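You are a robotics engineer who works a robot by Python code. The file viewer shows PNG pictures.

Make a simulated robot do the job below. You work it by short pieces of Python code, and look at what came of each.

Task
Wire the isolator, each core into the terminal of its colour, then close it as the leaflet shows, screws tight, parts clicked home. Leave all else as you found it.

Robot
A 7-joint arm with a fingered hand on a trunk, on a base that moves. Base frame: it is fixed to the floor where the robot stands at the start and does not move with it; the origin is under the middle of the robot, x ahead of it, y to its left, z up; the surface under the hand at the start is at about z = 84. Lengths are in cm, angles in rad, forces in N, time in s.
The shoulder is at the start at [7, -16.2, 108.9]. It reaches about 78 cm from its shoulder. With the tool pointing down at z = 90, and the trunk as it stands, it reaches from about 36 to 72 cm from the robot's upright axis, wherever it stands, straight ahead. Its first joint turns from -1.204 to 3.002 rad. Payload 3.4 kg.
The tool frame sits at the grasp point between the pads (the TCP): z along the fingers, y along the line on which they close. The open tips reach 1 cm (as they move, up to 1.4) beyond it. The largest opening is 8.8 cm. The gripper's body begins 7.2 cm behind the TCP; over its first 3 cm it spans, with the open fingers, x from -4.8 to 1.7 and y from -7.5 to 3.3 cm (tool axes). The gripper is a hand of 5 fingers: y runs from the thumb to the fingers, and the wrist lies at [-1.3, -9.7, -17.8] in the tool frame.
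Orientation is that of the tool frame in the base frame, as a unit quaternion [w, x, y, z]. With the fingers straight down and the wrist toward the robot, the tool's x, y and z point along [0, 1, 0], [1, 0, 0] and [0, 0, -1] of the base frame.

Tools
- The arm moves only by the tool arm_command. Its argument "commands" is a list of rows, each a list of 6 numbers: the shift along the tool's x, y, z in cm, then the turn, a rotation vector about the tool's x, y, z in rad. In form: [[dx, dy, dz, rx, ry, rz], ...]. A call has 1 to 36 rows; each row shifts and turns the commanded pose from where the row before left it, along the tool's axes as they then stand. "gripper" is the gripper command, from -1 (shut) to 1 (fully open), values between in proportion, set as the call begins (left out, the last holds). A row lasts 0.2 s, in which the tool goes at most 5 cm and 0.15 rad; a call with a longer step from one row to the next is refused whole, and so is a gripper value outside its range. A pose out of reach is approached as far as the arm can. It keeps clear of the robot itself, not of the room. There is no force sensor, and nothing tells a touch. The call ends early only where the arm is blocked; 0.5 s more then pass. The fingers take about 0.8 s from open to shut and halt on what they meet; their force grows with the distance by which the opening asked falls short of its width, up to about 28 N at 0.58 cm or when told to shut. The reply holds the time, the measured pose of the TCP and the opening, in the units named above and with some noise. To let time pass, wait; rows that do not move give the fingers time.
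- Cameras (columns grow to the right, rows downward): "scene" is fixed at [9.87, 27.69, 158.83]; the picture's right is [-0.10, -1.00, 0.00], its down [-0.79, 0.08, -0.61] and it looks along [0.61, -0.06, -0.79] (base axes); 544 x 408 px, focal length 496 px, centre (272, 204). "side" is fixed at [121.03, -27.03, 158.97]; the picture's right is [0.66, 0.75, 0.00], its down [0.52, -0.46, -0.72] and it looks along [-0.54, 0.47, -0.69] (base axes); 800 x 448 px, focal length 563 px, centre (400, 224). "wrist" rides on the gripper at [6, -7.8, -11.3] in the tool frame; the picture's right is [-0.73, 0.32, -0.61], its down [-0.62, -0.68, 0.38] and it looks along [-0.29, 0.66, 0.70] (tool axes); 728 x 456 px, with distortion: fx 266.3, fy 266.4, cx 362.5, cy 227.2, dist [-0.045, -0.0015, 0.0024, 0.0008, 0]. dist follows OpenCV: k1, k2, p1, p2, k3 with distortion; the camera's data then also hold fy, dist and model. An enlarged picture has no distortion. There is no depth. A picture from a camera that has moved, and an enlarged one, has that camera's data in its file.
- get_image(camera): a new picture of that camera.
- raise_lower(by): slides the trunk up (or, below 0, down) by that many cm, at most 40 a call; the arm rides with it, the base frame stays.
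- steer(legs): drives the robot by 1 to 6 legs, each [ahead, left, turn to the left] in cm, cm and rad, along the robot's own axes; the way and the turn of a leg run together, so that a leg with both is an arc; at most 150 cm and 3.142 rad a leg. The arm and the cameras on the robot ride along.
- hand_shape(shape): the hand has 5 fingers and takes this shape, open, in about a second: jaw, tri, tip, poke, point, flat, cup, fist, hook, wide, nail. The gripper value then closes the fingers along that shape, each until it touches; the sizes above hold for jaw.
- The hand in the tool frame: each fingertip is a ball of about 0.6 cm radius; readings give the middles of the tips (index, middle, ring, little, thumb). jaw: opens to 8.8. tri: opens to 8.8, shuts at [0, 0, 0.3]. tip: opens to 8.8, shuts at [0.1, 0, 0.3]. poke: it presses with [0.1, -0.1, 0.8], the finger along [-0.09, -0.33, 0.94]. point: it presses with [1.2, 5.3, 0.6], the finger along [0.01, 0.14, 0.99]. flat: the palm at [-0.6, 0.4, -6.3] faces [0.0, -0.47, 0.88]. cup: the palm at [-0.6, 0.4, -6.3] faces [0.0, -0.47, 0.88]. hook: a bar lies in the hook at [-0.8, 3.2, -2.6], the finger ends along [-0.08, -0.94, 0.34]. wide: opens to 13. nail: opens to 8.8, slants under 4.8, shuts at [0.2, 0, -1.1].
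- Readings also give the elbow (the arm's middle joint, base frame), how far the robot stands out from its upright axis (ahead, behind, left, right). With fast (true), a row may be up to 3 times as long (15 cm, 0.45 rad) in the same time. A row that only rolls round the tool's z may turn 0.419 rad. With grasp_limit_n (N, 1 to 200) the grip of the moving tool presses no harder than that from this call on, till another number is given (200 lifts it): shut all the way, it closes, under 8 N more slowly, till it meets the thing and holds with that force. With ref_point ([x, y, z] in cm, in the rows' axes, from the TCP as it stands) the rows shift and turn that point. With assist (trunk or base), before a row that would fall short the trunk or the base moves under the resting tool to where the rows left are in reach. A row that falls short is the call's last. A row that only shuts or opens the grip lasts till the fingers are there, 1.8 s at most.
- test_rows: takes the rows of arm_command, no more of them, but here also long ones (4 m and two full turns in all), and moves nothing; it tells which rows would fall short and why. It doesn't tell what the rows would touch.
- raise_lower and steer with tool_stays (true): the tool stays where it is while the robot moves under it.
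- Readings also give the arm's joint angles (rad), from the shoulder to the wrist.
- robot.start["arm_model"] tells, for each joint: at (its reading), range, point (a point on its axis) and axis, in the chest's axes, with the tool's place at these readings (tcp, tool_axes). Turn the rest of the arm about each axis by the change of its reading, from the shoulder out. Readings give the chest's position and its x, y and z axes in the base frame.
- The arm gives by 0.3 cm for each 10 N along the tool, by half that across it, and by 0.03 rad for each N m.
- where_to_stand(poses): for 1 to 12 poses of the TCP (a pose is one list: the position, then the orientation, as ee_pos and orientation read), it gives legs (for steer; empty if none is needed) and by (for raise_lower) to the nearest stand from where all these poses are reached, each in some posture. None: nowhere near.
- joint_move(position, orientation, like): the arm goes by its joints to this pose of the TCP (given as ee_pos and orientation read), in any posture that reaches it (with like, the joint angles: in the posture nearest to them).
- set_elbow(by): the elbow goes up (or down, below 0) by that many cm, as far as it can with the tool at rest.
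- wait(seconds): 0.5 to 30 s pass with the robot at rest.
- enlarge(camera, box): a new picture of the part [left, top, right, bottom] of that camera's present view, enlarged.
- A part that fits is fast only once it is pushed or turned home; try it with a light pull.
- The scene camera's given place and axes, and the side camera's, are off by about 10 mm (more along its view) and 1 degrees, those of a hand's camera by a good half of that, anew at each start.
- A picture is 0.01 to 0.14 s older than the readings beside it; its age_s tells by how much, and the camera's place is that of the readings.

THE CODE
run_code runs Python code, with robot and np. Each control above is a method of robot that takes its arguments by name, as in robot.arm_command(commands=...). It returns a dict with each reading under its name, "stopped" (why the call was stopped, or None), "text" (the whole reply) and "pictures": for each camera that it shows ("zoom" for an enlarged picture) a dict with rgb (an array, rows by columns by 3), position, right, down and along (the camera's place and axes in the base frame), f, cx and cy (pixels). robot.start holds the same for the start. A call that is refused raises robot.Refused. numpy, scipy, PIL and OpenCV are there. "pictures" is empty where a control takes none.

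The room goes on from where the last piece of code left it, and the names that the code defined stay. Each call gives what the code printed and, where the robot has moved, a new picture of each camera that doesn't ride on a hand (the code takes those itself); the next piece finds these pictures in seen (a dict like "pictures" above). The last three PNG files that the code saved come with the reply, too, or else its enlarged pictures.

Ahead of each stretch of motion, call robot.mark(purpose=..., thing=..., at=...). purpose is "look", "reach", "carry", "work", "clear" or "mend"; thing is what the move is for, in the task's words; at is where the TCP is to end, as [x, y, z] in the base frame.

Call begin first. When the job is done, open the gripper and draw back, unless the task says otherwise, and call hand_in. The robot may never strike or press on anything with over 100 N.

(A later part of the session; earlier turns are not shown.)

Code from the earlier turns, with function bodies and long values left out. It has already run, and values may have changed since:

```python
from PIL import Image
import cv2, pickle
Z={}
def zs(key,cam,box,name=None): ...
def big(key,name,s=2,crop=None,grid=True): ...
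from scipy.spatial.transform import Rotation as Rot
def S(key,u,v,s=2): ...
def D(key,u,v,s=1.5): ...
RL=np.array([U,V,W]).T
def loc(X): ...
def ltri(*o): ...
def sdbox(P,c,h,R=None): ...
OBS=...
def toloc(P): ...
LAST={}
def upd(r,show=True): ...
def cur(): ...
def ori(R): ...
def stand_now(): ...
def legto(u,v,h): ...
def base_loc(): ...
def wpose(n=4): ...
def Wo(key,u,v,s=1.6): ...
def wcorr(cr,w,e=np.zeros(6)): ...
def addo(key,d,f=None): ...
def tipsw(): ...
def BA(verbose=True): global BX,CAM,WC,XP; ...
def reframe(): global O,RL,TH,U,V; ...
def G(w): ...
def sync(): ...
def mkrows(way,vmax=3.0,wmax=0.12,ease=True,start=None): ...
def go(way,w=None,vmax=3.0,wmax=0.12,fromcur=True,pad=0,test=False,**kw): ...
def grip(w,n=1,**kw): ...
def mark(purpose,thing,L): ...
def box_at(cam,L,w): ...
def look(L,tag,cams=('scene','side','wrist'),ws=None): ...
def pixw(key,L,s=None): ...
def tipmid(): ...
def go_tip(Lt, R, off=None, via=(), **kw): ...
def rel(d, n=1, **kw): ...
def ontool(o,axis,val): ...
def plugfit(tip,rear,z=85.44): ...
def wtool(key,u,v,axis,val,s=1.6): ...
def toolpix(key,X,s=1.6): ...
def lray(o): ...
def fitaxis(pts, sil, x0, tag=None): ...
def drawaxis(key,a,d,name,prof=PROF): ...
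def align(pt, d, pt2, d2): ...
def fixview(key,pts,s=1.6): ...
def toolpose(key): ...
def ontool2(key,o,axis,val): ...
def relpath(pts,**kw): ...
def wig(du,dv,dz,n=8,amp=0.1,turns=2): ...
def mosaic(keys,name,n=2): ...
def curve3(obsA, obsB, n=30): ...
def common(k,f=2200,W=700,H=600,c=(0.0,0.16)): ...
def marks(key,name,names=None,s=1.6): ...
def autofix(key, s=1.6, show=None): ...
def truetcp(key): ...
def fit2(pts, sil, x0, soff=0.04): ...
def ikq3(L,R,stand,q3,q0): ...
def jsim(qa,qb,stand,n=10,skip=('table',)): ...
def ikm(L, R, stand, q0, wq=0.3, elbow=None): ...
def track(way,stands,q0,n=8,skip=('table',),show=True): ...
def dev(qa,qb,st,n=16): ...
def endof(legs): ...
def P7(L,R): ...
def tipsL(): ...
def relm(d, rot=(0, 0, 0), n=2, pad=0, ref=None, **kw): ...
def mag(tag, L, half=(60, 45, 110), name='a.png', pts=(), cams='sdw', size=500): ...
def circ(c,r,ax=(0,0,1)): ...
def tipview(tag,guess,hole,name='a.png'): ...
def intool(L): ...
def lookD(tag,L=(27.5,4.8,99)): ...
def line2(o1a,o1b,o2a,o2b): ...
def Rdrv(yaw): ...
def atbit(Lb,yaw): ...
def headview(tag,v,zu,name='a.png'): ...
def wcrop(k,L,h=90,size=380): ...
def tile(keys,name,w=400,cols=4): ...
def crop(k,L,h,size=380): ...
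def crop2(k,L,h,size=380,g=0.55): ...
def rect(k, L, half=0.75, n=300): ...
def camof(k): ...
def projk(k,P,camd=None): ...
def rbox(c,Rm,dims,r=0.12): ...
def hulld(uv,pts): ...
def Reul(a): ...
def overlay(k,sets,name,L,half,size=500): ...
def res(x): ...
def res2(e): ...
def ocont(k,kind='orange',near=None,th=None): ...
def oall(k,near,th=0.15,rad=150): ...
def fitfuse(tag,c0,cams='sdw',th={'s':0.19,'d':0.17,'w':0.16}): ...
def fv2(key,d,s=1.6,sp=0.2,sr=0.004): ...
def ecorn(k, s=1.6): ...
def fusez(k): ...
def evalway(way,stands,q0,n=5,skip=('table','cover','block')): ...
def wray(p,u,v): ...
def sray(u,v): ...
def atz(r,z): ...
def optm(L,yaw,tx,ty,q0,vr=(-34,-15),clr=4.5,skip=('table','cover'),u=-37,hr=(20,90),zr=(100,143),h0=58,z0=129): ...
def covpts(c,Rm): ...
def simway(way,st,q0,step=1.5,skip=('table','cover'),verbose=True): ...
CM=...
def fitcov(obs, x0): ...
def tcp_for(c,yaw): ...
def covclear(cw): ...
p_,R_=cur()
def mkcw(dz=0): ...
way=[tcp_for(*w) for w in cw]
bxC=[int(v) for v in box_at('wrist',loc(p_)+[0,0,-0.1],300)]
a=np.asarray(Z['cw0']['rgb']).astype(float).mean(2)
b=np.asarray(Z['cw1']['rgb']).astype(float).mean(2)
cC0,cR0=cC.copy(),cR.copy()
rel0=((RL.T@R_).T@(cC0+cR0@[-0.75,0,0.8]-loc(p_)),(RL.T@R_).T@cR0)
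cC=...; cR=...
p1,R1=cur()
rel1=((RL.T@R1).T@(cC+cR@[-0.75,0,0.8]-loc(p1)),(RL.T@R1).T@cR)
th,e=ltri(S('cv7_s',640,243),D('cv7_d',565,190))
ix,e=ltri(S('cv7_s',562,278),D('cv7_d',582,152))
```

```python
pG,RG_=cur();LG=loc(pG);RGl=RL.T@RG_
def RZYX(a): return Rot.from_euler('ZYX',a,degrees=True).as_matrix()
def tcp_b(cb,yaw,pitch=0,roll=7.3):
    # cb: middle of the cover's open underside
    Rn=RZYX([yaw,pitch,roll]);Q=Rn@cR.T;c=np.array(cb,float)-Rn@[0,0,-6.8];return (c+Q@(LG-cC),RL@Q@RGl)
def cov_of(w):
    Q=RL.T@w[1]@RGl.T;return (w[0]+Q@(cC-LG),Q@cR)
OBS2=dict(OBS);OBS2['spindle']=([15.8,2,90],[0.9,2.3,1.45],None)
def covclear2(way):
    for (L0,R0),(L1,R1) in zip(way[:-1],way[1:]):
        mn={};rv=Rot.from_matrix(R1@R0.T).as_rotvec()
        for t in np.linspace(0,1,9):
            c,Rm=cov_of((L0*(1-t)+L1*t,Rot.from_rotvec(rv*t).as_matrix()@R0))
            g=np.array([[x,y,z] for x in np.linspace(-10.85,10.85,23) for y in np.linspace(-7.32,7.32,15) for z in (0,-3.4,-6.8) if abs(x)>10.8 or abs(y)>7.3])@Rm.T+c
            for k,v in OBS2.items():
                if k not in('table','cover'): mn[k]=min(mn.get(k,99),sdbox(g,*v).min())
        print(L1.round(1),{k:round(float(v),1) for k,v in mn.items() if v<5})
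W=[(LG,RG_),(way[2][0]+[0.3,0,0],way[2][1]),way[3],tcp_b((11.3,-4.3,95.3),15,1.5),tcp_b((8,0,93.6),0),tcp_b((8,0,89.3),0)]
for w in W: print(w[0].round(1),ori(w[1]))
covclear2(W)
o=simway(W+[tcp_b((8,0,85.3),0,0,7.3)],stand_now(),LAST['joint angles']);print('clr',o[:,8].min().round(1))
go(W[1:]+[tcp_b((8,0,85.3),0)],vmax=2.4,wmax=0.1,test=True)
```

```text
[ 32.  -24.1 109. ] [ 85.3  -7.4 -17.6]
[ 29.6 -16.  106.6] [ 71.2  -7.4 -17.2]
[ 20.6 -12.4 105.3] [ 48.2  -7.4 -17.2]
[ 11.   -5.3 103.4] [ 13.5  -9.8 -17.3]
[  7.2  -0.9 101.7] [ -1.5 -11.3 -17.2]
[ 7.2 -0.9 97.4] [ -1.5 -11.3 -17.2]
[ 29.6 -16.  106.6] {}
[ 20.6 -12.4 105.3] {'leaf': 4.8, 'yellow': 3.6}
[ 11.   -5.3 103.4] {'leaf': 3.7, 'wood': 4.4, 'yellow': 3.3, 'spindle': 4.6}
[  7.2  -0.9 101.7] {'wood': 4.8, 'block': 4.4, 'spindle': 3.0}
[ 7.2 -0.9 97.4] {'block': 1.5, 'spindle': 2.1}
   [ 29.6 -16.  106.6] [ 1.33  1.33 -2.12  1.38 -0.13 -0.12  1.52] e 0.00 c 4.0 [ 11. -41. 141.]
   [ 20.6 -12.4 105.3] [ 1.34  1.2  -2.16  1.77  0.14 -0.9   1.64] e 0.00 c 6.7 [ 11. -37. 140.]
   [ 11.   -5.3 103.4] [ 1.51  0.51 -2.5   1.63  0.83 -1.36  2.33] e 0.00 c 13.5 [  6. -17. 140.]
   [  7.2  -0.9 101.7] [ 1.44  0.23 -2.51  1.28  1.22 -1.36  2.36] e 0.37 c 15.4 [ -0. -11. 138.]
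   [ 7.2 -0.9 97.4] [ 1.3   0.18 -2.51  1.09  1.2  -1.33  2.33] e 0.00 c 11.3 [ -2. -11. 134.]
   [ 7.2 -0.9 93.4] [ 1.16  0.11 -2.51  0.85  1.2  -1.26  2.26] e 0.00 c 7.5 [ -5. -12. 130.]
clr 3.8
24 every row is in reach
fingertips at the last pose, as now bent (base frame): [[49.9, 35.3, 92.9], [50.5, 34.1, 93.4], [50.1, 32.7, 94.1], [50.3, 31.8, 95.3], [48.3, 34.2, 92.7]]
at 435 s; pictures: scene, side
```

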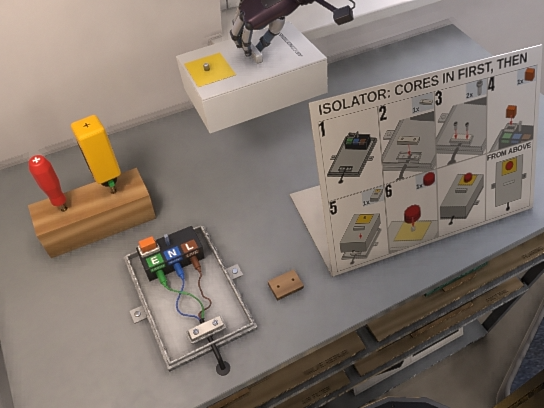

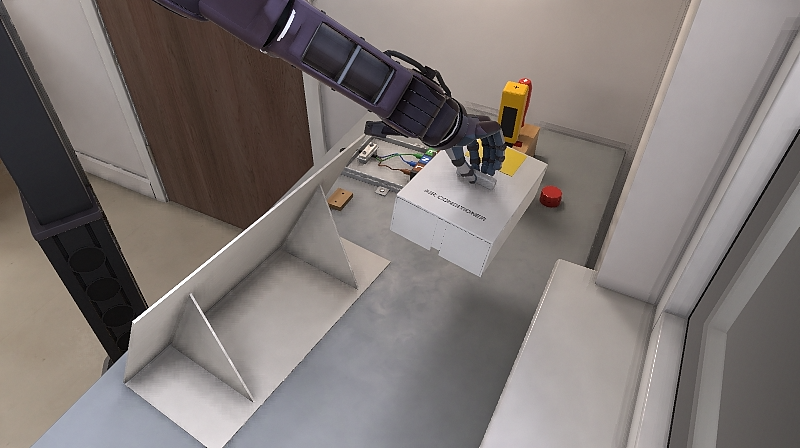

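```python
go(W[1:5],vmax=2.4,wmax=0.1,pad=2)
print(LAST['fingertips'])
zs('cw2','wrist',bxC);b=np.asarray(Z['cw2']['rgb']).astype(float).mean(2);a=np.asarray(Z['cw1']['rgb']).astype(float).mean(2)
Image.fromarray(cv2.resize(np.clip(np.dstack([a/a.mean(),b/b.mean(),b/b.mean()])*120,0,255).astype(np.uint8),None,fx=1.6,fy=1.6)).save('c.png')
zs('cv8_d','side',[300,75,540,210]);big('cv8_d','b.png',1.5)
zs('cv8_s','scene',[60,180,330,382]);big('cv8_s','a.png',2)
```

```text
t 441.0 stop None L [  7.229  -0.873 101.643] ori [ -1.4 -11.2 -17.6] grip 0.34 q [ 1.42  0.25 -2.47  1.29  1.18 -1.42  2.36] elb [  0. -12. 137.]
[[0.52, 0.89, 0.44], [-0.98, 0.9, 0.27], [-2.28, 0.36, -0.02], [-3.48, 0.38, -0.99], [-0.05, -0.98, 0.26]]
at 441 s; pictures: scene, side, c.png, b.png, a.png
```

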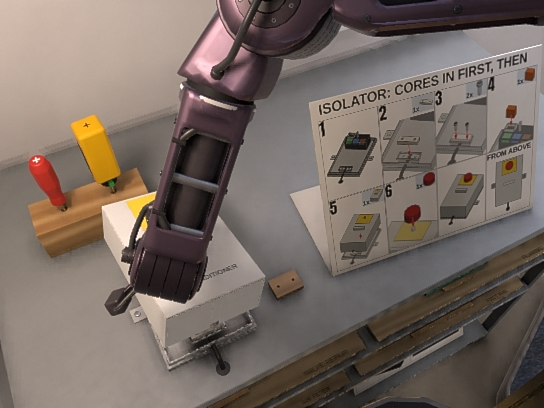

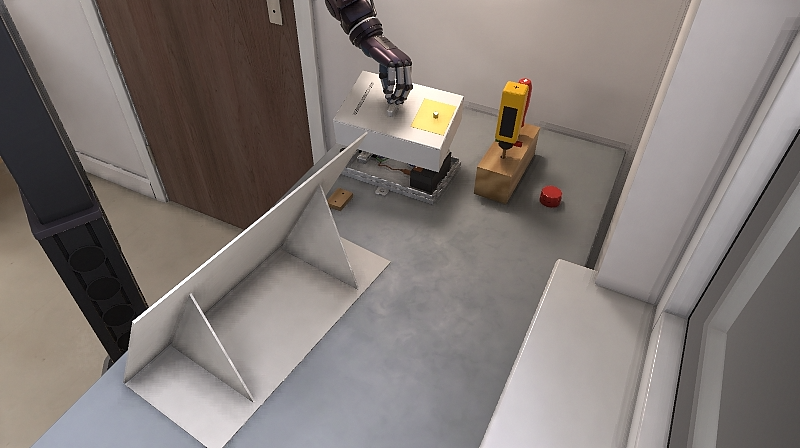

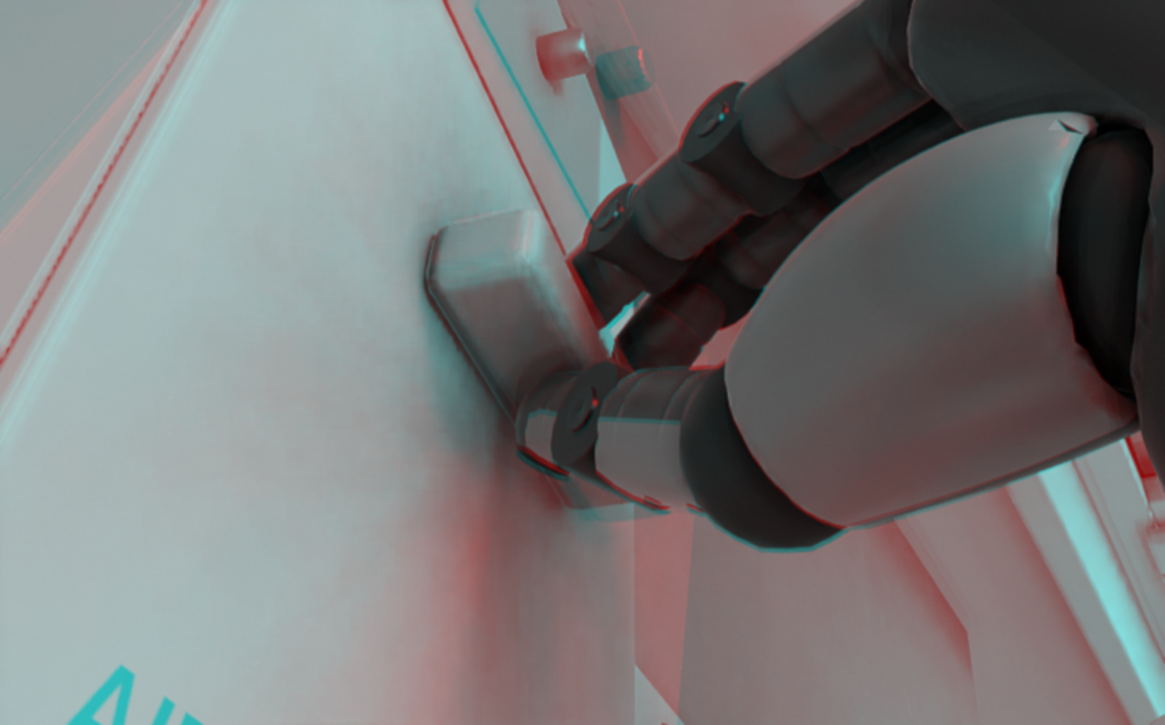

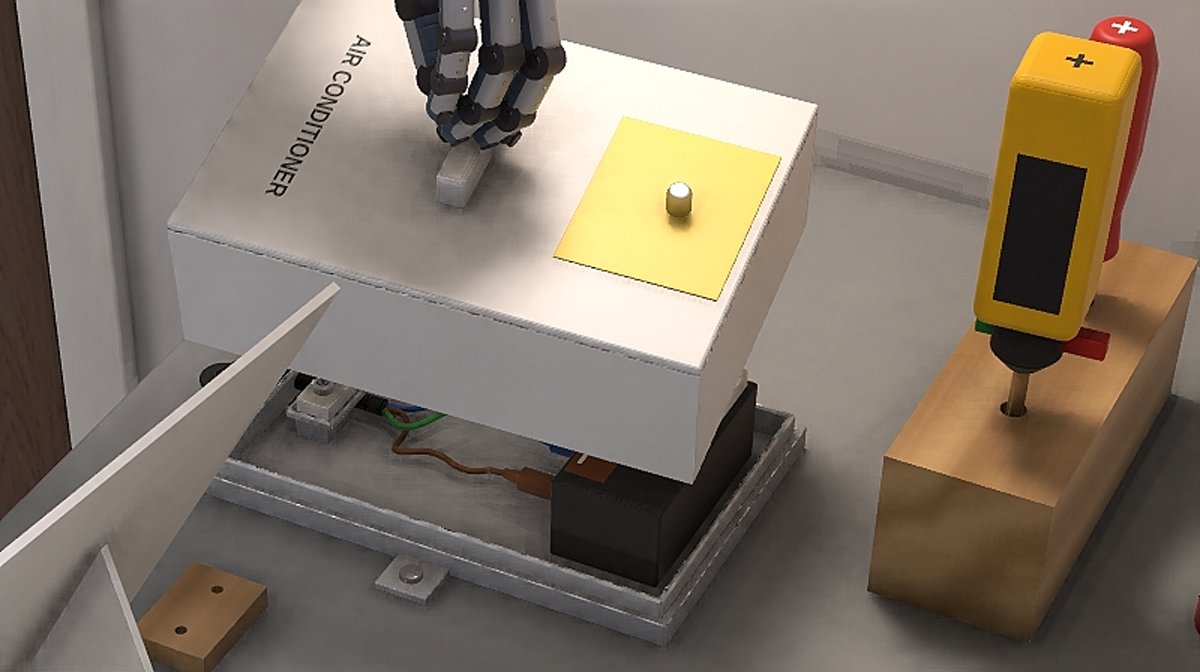

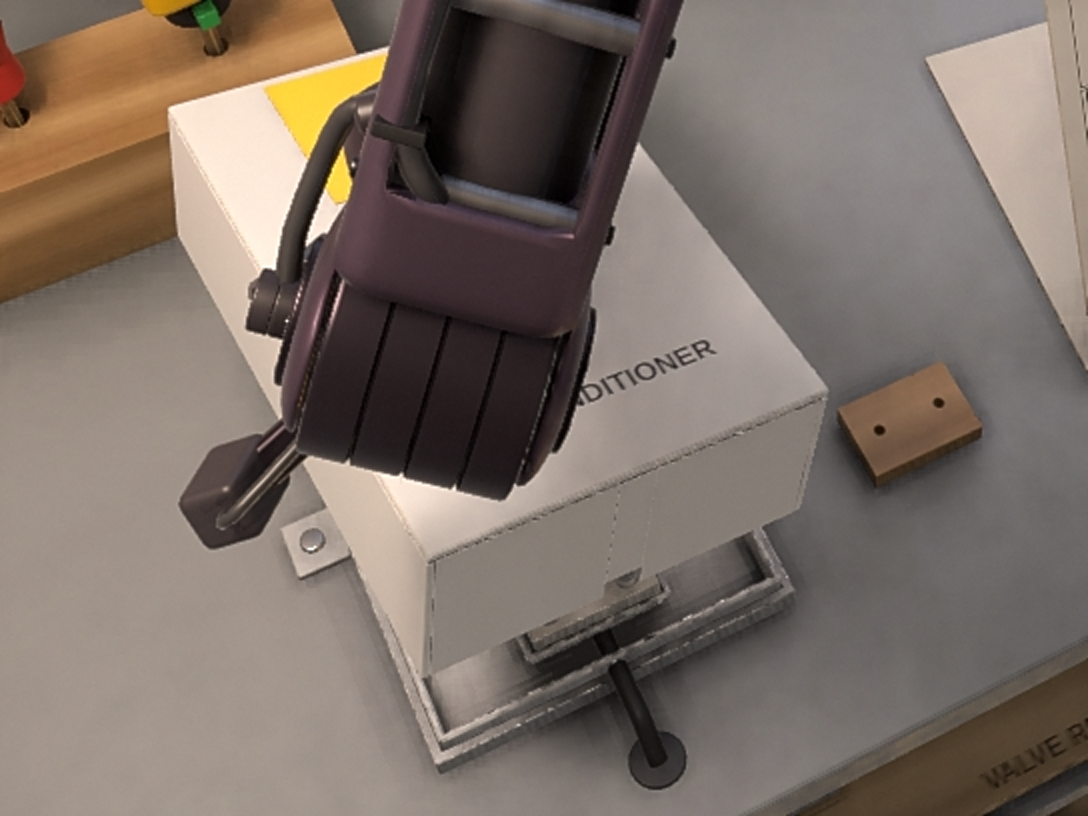

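```python
cC,cR=fitcov([('cv8_s','c4',167,107),('cv8_s','y4',265,87),('cv8_s','c3',428,559),('cv8_s','c2',828,391),('cv8_s','b2',801,510),('cv8_s','b3',424,679),('cv8_s','b4',177,236),
 ('cv8_d','c1',701,371),('cv8_d','c2',166,225),('cv8_d','c4',818,104),('cv8_d','b1',694,484),('cv8_d','b2',186,340),('cv8_d','y1',716,299),('cv8_d','y2',554,257),('cv8_d','y3',623,117),('cv8_d','y4',781,158),('cv8_d','stud',680,190)],[8,-1,100,0,0,7])
for n in ('b1','b2','b3','b4'): print(n,(cR@CM[n]+cC).round(2))
p1,R1=cur();rel2=((RL.T@R1).T@(cC+cR@[-0.75,0,0.8]-loc(p1)),(RL.T@R1).T@cR)
print(rel1[0],rel2[0],np.degrees(Rot.from_matrix(rel2[1]@rel1[1].T).as_rotvec()))
print(((tipsL()+[0,-0.1,0.0]-cC)@cR).round(2))
```

```text
cover centre [ 7.89 -0.8  99.92] yaw 6.1 pitch(front down) 3.4 roll(left up) 13.0 res 4.3
b1 [18.77 -5.27 91.03]
b2 [-2.77 -7.56 92.31]
b3 [-4.09  6.63 95.58]
b4 [17.45  8.92 94.31]
[ 0.111 -0.069  0.565] [ 0.096 -0.188  0.889] [ 2.112  6.737 -5.536]
[[ 0.27  0.42  1.28]
 [-0.05 -0.76  2.16]
 [-0.89 -1.68  2.88]
 [-1.3  -2.19  4.28]
 [-1.67  0.16  1.2 ]]
at 441 s; pictures: none, as the robot has not moved
```

```python
pG,RG_=cur();LG=loc(pG);RGl=RL.T@RG_
def tcp_c(corner,name,yaw,pitch,roll):
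    Rn=RZYX([yaw,pitch,roll]);Q=Rn@cR.T;c=np.array(corner,float)-Rn@CM[name];return (c+Q@(LG-cC),RL@Q@RGl)
Wd=tcp_c((18.95,-7.55,86.9),'b1',0,1.0,13.0);print(Wd[0],ori(Wd[1]))
Wm=tcp_c((18.95,-7.2,89.6),'b1',1.5,1.5,13.0)
covclear2([(LG,RG_),Wm,Wd])
go([Wm,Wd],vmax=1.6,test=True)
We=(Wd[0]+[-0.1,2.2,-3.0],Wd[1]);go([Wm,Wd,(Wd[0]-[0,0,1.4],Wd[1]),We],vmax=1.6,test=True)
o=simway([(LG,RG_),Wm,Wd,We],stand_now(),LAST['joint angles'])
```

```text
[ 7.51  -1.964 97.048] [ -7.6 -13.6 -17.2]
[ 7.5 -1.9 99.8] {'block': 2.1, 'spindle': 1.8}
[ 7.5 -2.  97. ] {'block': 1.6, 'spindle': 2.1}
4 every row is in reach
fingertips at the last pose, as now bent (base frame): [[50.8, 34.4, 96.5], [51.0, 33.1, 97.1], [50.5, 31.7, 97.7], [50.6, 30.8, 98.9], [49.0, 33.5, 96.4]]
7 every row is in reach
fingertips at the last pose, as now bent (base frame): [[49.9, 36.4, 93.5], [50.0, 35.1, 94.1], [49.6, 33.7, 94.7], [49.6, 32.8, 95.9], [48.1, 35.5, 93.4]]
   [ 7.5 -1.9 99.8] [ 1.37  0.22 -2.51  1.19  1.24 -1.36  2.39] e 0.69 c 13.4 [ -1. -11. 136.]
   [ 7.5 -2.  97. ] [ 1.26  0.17 -2.51  1.02  1.26 -1.36  2.37] e 0.12 c 10.9 [ -3. -11. 133.]
   [ 7.4  0.2 94. ] [ 1.09  0.04 -2.49  0.62  1.29 -1.32  2.17] e 0.00 c 8.1 [ -7. -11. 128.]
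at 441 s; pictures: scene, side
```

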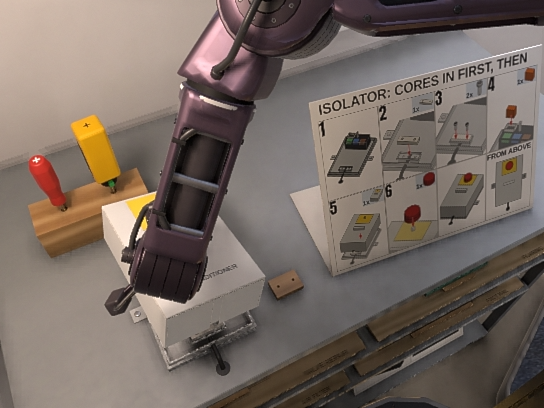

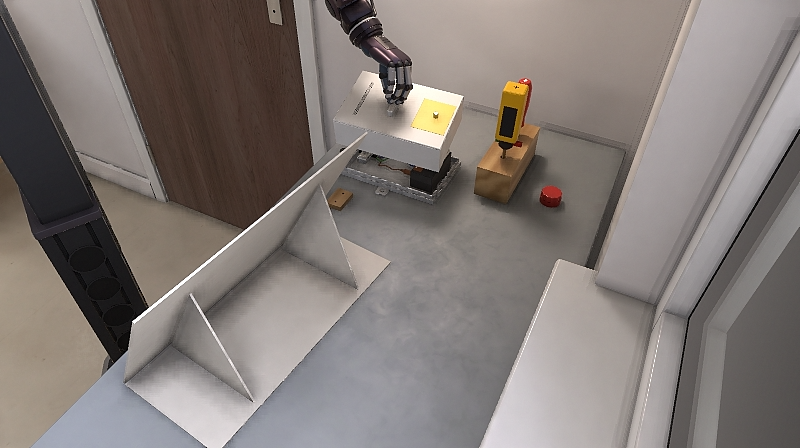

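```python
go([Wm,Wd],vmax=1.2,wmax=0.05)
print(LAST['fingertips'])
BD=[315,100,495,201];BS=[95,215,295,365+0]
zs('cv9_d','side',[305,85,515,203]);big('cv9_d','b.png',1.5)
zs('cv9_s','scene',[75,205,315,385]);big('cv9_s','a.png',2)
zs('cw3','wrist',bxC);big('cw3','c.png',1.6)
```

```text
t 442.8 stop None L [ 7.402 -2.142 96.953] ori [ -7.7 -13.4 -16.9] grip 0.49 q [ 1.26  0.19 -2.47  1.05  1.21 -1.4   2.38] elb [ -2. -11. 133.]
[[0.47, 0.87, 0.35], [-0.98, 0.9, 0.27], [-2.39, 0.26, -0.07], [-3.48, 0.38, -0.99], [-0.01, -1.0, 0.21]]
at 443 s; pictures: scene, side, b.png, a.png, c.png
```

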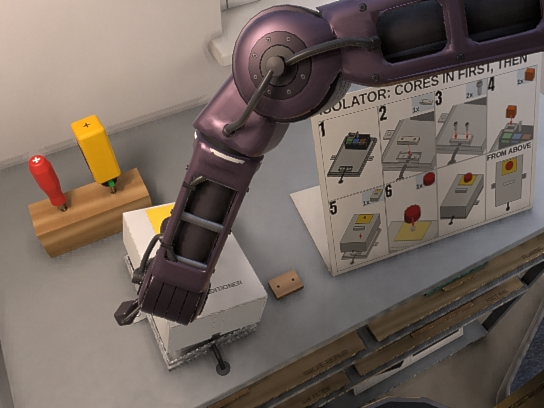

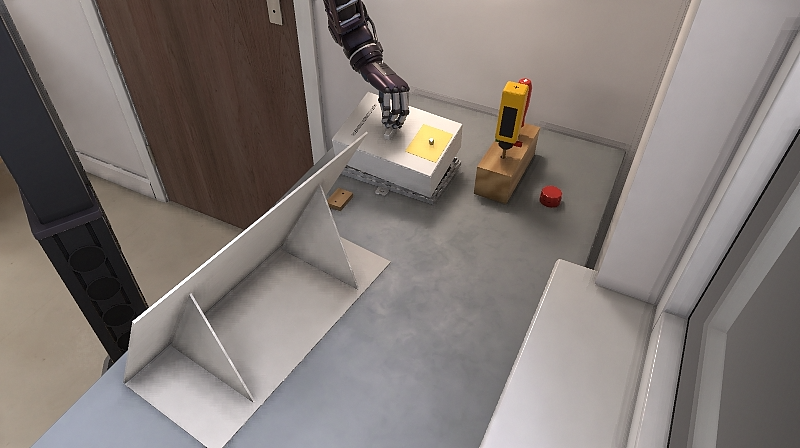

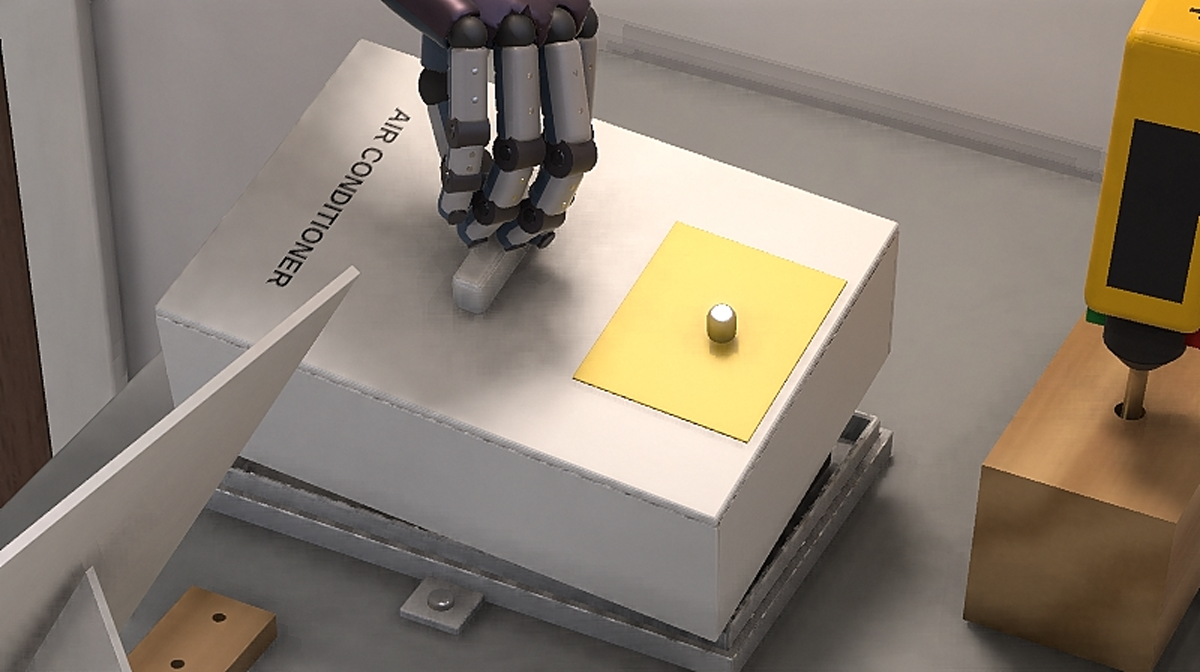

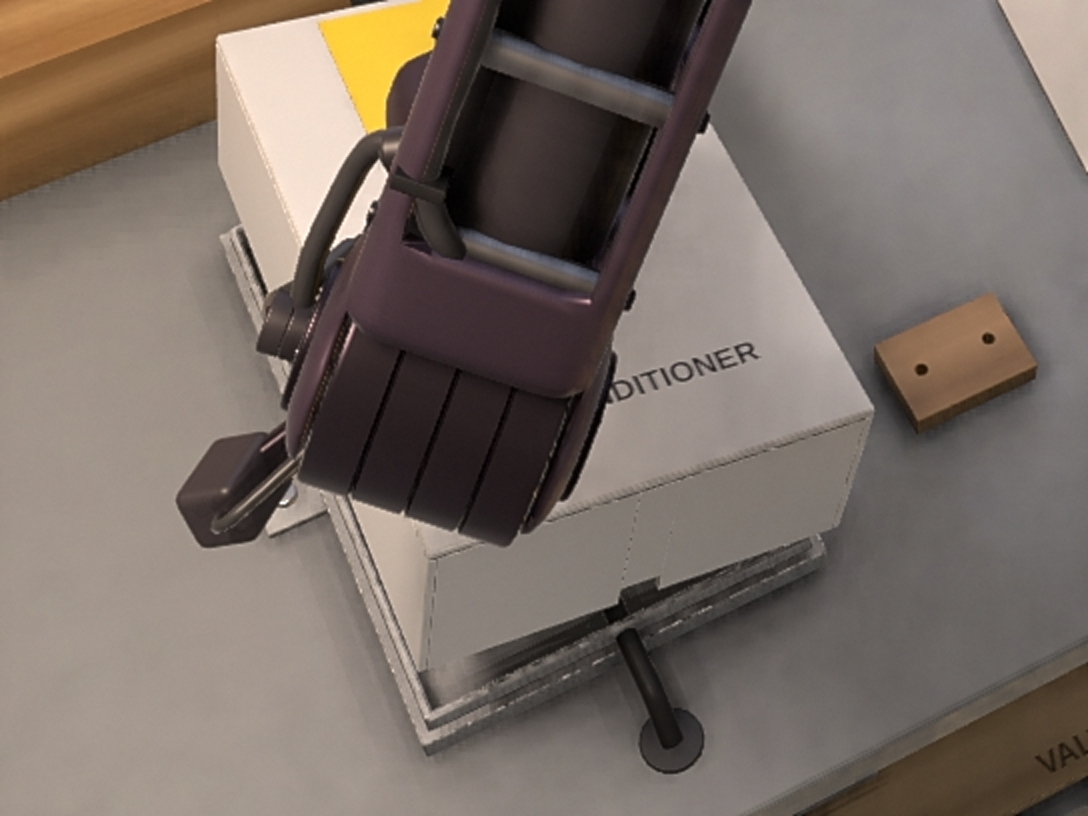

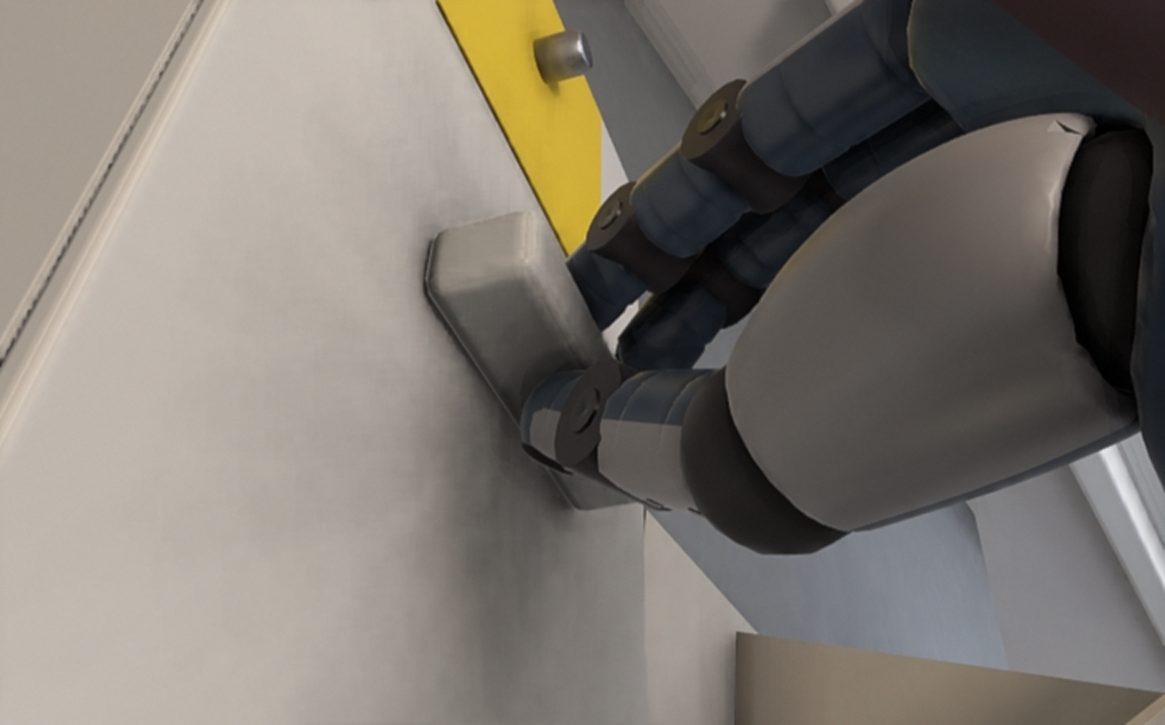

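```python
cC,cR=fitcov([('cv9_s','c4',216,38),('cv9_s','y4',317,19),('cv9_s','c3',429,556),('cv9_s','c2',874,409),('cv9_s','b2',838,526),('cv9_s','b3',420,671),('cv9_s','b4',219,166),
 ('cv9_d','c1',719,522),('cv9_d','c2',155,309),('cv9_d','c3',361,40),('cv9_d','c4',899,224),('cv9_d','b1',717,641),('cv9_d','b4',890,350),('cv9_d','y1',748,441),('cv9_d','y2',573,378),('cv9_d','y3',677,222),('cv9_d','y4',847,283),('cv9_d','stud',722,313)],[8,-2,95,0,0,13])
for n in ('b1','b2','b3','b4'): print(n,(cR@CM[n]+cC).round(2))
p1,R1=cur();rel3=((RL.T@R1).T@(cC+cR@[-0.75,0,0.8]-loc(p1)),(RL.T@R1).T@cR)
print(rel2[0],rel3[0],np.degrees(Rot.from_matrix(rel3[1]@rel2[1].T).as_rotvec()))
print(((tipsL()+[0,-0.1,0.0]-cC)@cR).round(2))
```

```text
cover centre [ 8.18 -2.12 95.27] yaw -0.5 pitch(front down) 3.4 roll(left up) 12.6 res 5.0
b1 [18.46 -7.86 86.41]
b2 [-3.2  -7.66 87.7 ]
b3 [-2.87  6.61 90.9 ]
b4 [18.79  6.4  89.6 ]
[ 0.096 -0.188  0.889] [ 0.119 -0.108  0.855] [ 2.186 -1.066 -0.441]
[[ 0.13  0.41  1.38]
 [-0.15 -0.8   2.13]
 [-1.13 -1.8   2.88]
 [-1.46 -2.28  4.19]
 [-1.78  0.17  1.14]]
at 443 s; pictures: none, as the robot has not moved
```

```python
def covlook(tag):
    zs(tag+'_d','side',[305,95,515,213]);big(tag+'_d','b.png',1.5)
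    zs(tag+'_s','scene',[75,205,315,385]);big(tag+'_s','a.png',2)
relpath([[0.45,0.3,-0.05],[0.62,0.42,-0.45],[0.6,0.44,-0.9],[0.5,0.48,-1.2]])
print(LAST['fingertips']);covlook('cva')
```

```text
t 444.1 stop None L [ 7.978 -1.524 95.663] ori [ -7.7 -13.7 -17.3] grip 0.42 q [ 1.2   0.16 -2.46  0.92  1.21 -1.37  2.32] elb [ -3. -12. 131.]
[[0.49, 0.75, 0.36], [-0.98, 0.9, 0.27], [-2.39, 0.26, -0.07], [-3.48, 0.38, -0.99], [0.1, -1.19, 0.3]]
at 444 s; pictures: scene, side, b.png, a.png
```

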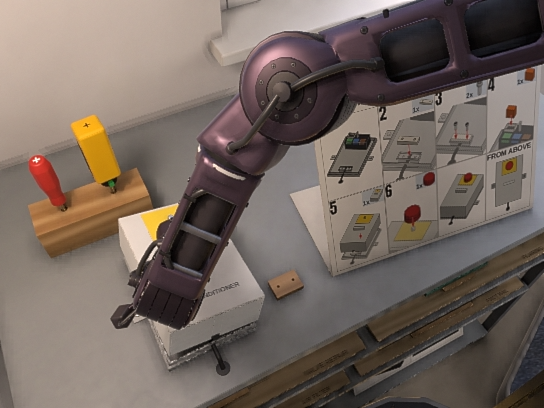

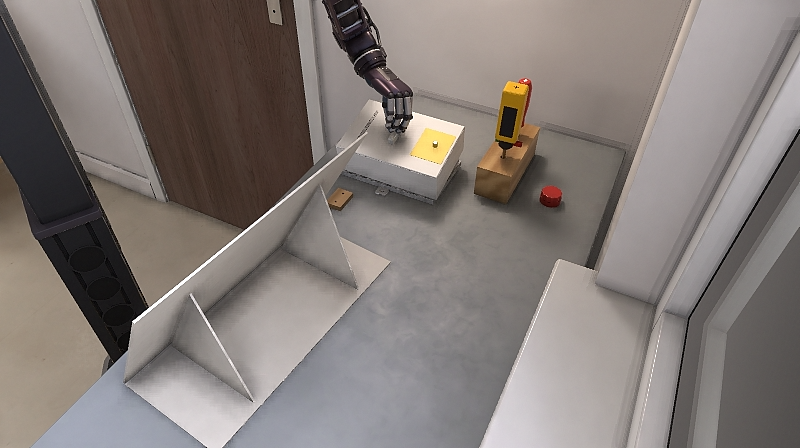

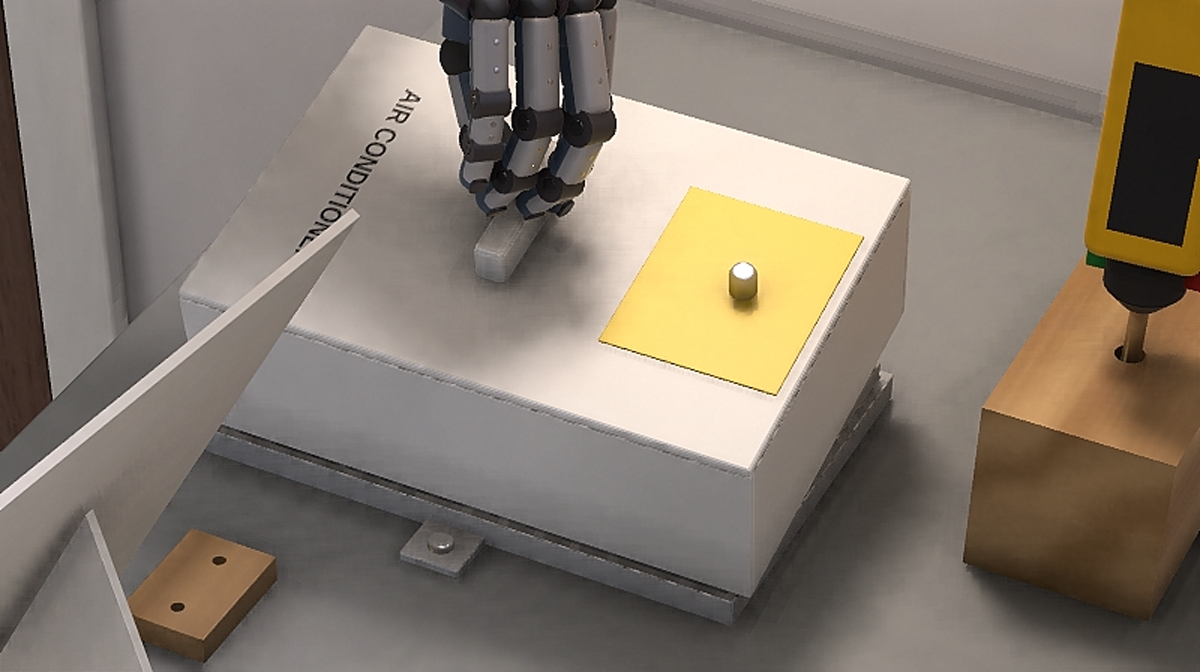

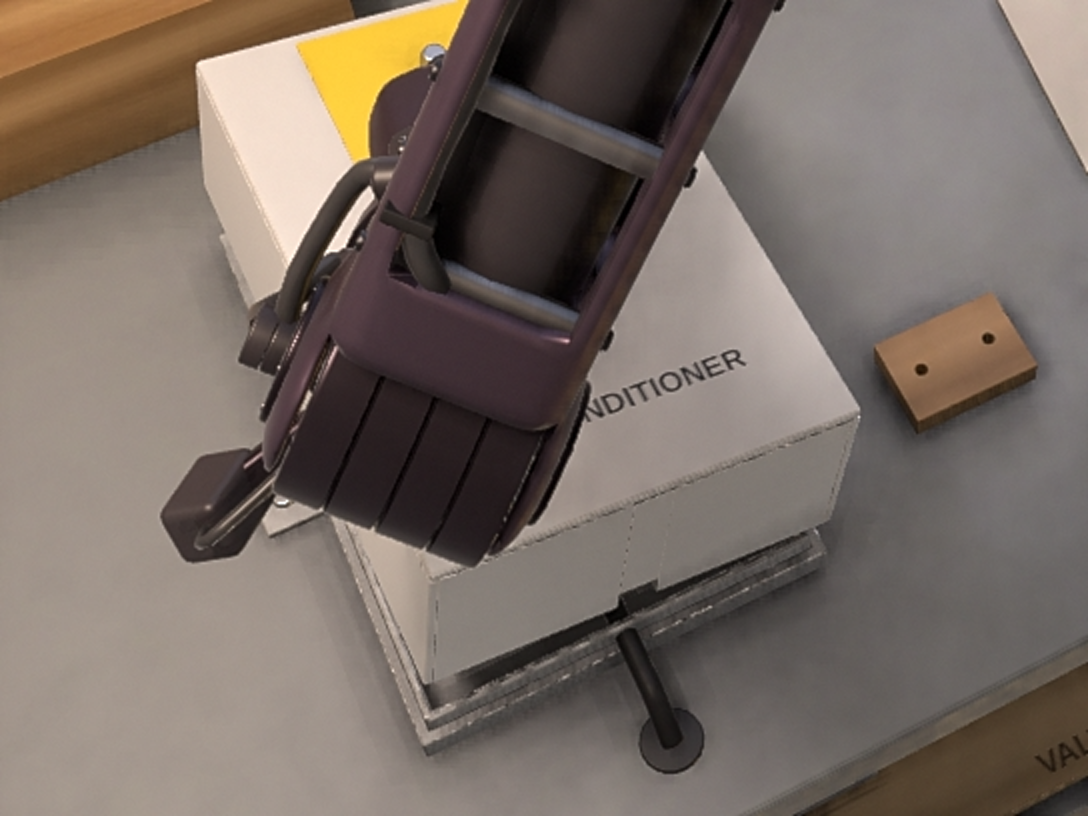

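```python
cC,cR=fitcov([('cva_s','c4',196,64),('cva_s','y4',296,43),('cva_s','c3',433,576),('cva_s','c2',860,411),('cva_s','b2',831,520),('cva_s','b3',426,684),('cva_s','b4',205,186),('cva_s','stud',433,52),
 ('cva_d','c1',751,471),('cva_d','c2',179,293),('cva_d','c3',365,26),('cva_d','c4',910,181),('cva_d','b1',751,598),('cva_d','b4',904,311),('cva_d','y1',777,394),('cva_d','y2',599,341),('cva_d','y3',691,187),('cva_d','y4',864,237),('cva_d','stud',744,271)],[8,-2,95,0,0,13])
for n in ('b1','b2','b3','b4'): print(n,(cR@CM[n]+cC).round(2))
print(((tipsL()+[0,-0.1,0.0]-cC)@cR).round(2))
zs('x1','side',box_at('side',np.array([13,-7,86]),134));big('x1','b.png',1.5)
zs('x2','scene',box_at('scene',np.array([-2,-4,86]),92));big('x2','a.png',2)
```

```text
cover centre [ 8.65 -1.62 94.01] yaw 1.7 pitch(front down) 1.5 roll(left up) 11.0 res 2.4
b1 [19.46 -7.18 85.67]
b2 [-2.23 -7.82 86.22]
b3 [-2.57  6.53 89.01]
b4 [19.11  7.16 88.46]
[[ 0.19  0.49  1.29]
 [-0.03 -0.74  2.08]
 [-1.04 -1.72  2.82]
 [-1.36 -2.21  4.13]
 [-1.76  0.39  0.96]]
at 444 s; pictures: b.png, a.png
```

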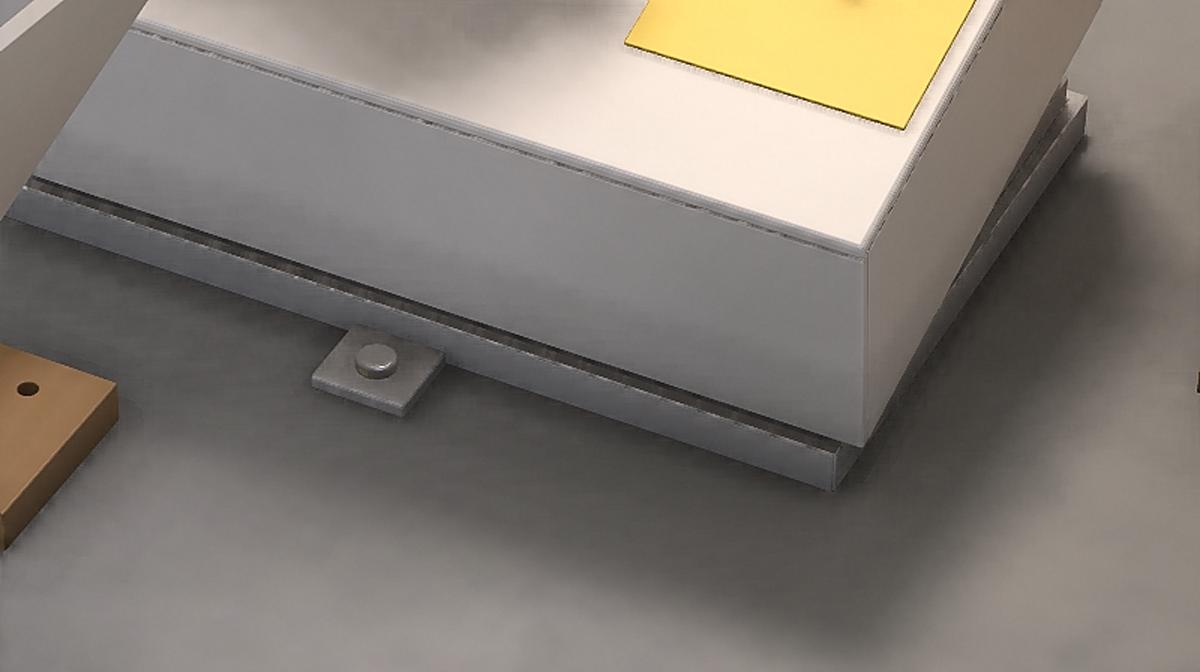

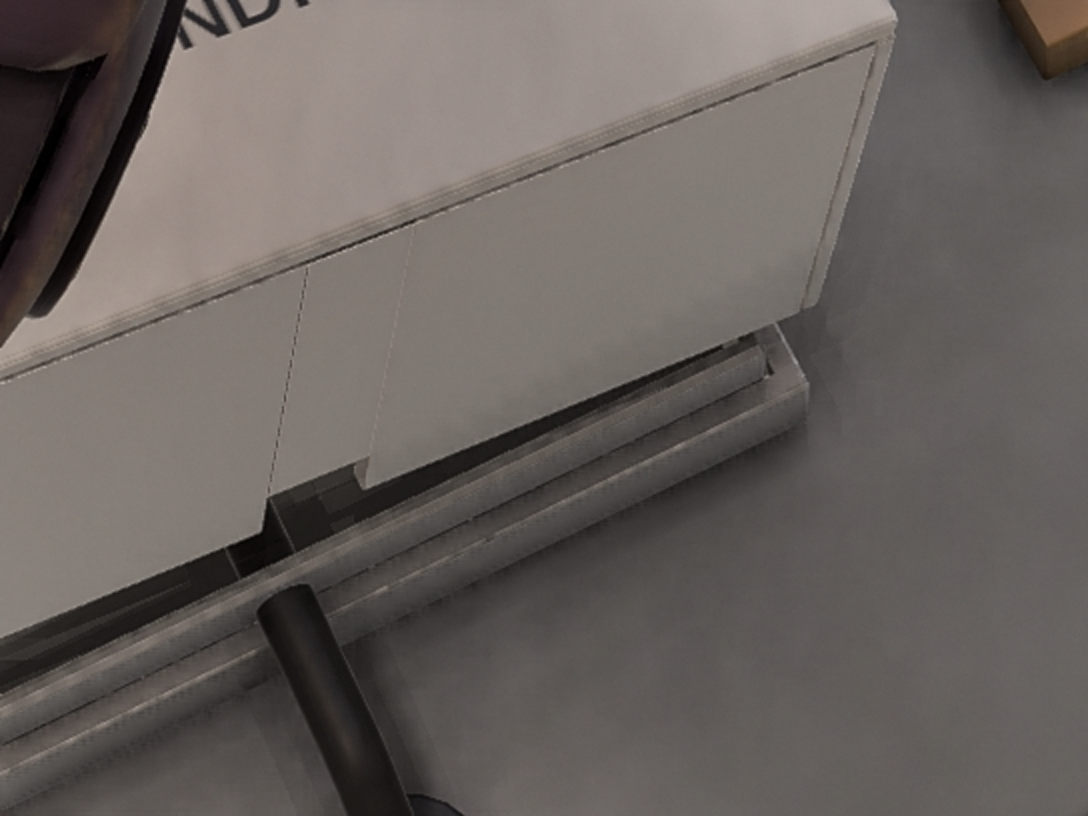

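```python
relpath([[-0.35,0.15,0.12],[-0.72,0.3,0.08],[-0.9,0.42,-0.25],[-0.92,0.55,-0.6]])
print(LAST['fingertips']);covlook('cvb')
zs('x2','scene',box_at('scene',np.array([-2,-2,86]),110));big('x2','c.png',2)
```

```text
t 445.4 stop None L [ 7.04  -1.044 95.193] ori [ -7.7 -13.7 -17.3] grip 0.54 q [ 1.18  0.13 -2.45  0.87  1.22 -1.38  2.3 ] elb [ -5. -11. 131.]
[[0.61, 0.83, 0.41], [-0.98, 0.9, 0.27], [-2.19, 0.02, -0.04], [-3.48, 0.38, -0.99], [-0.01, -1.16, 0.19]]
at 445 s; pictures: scene, side, b.png, a.png, c.png
```

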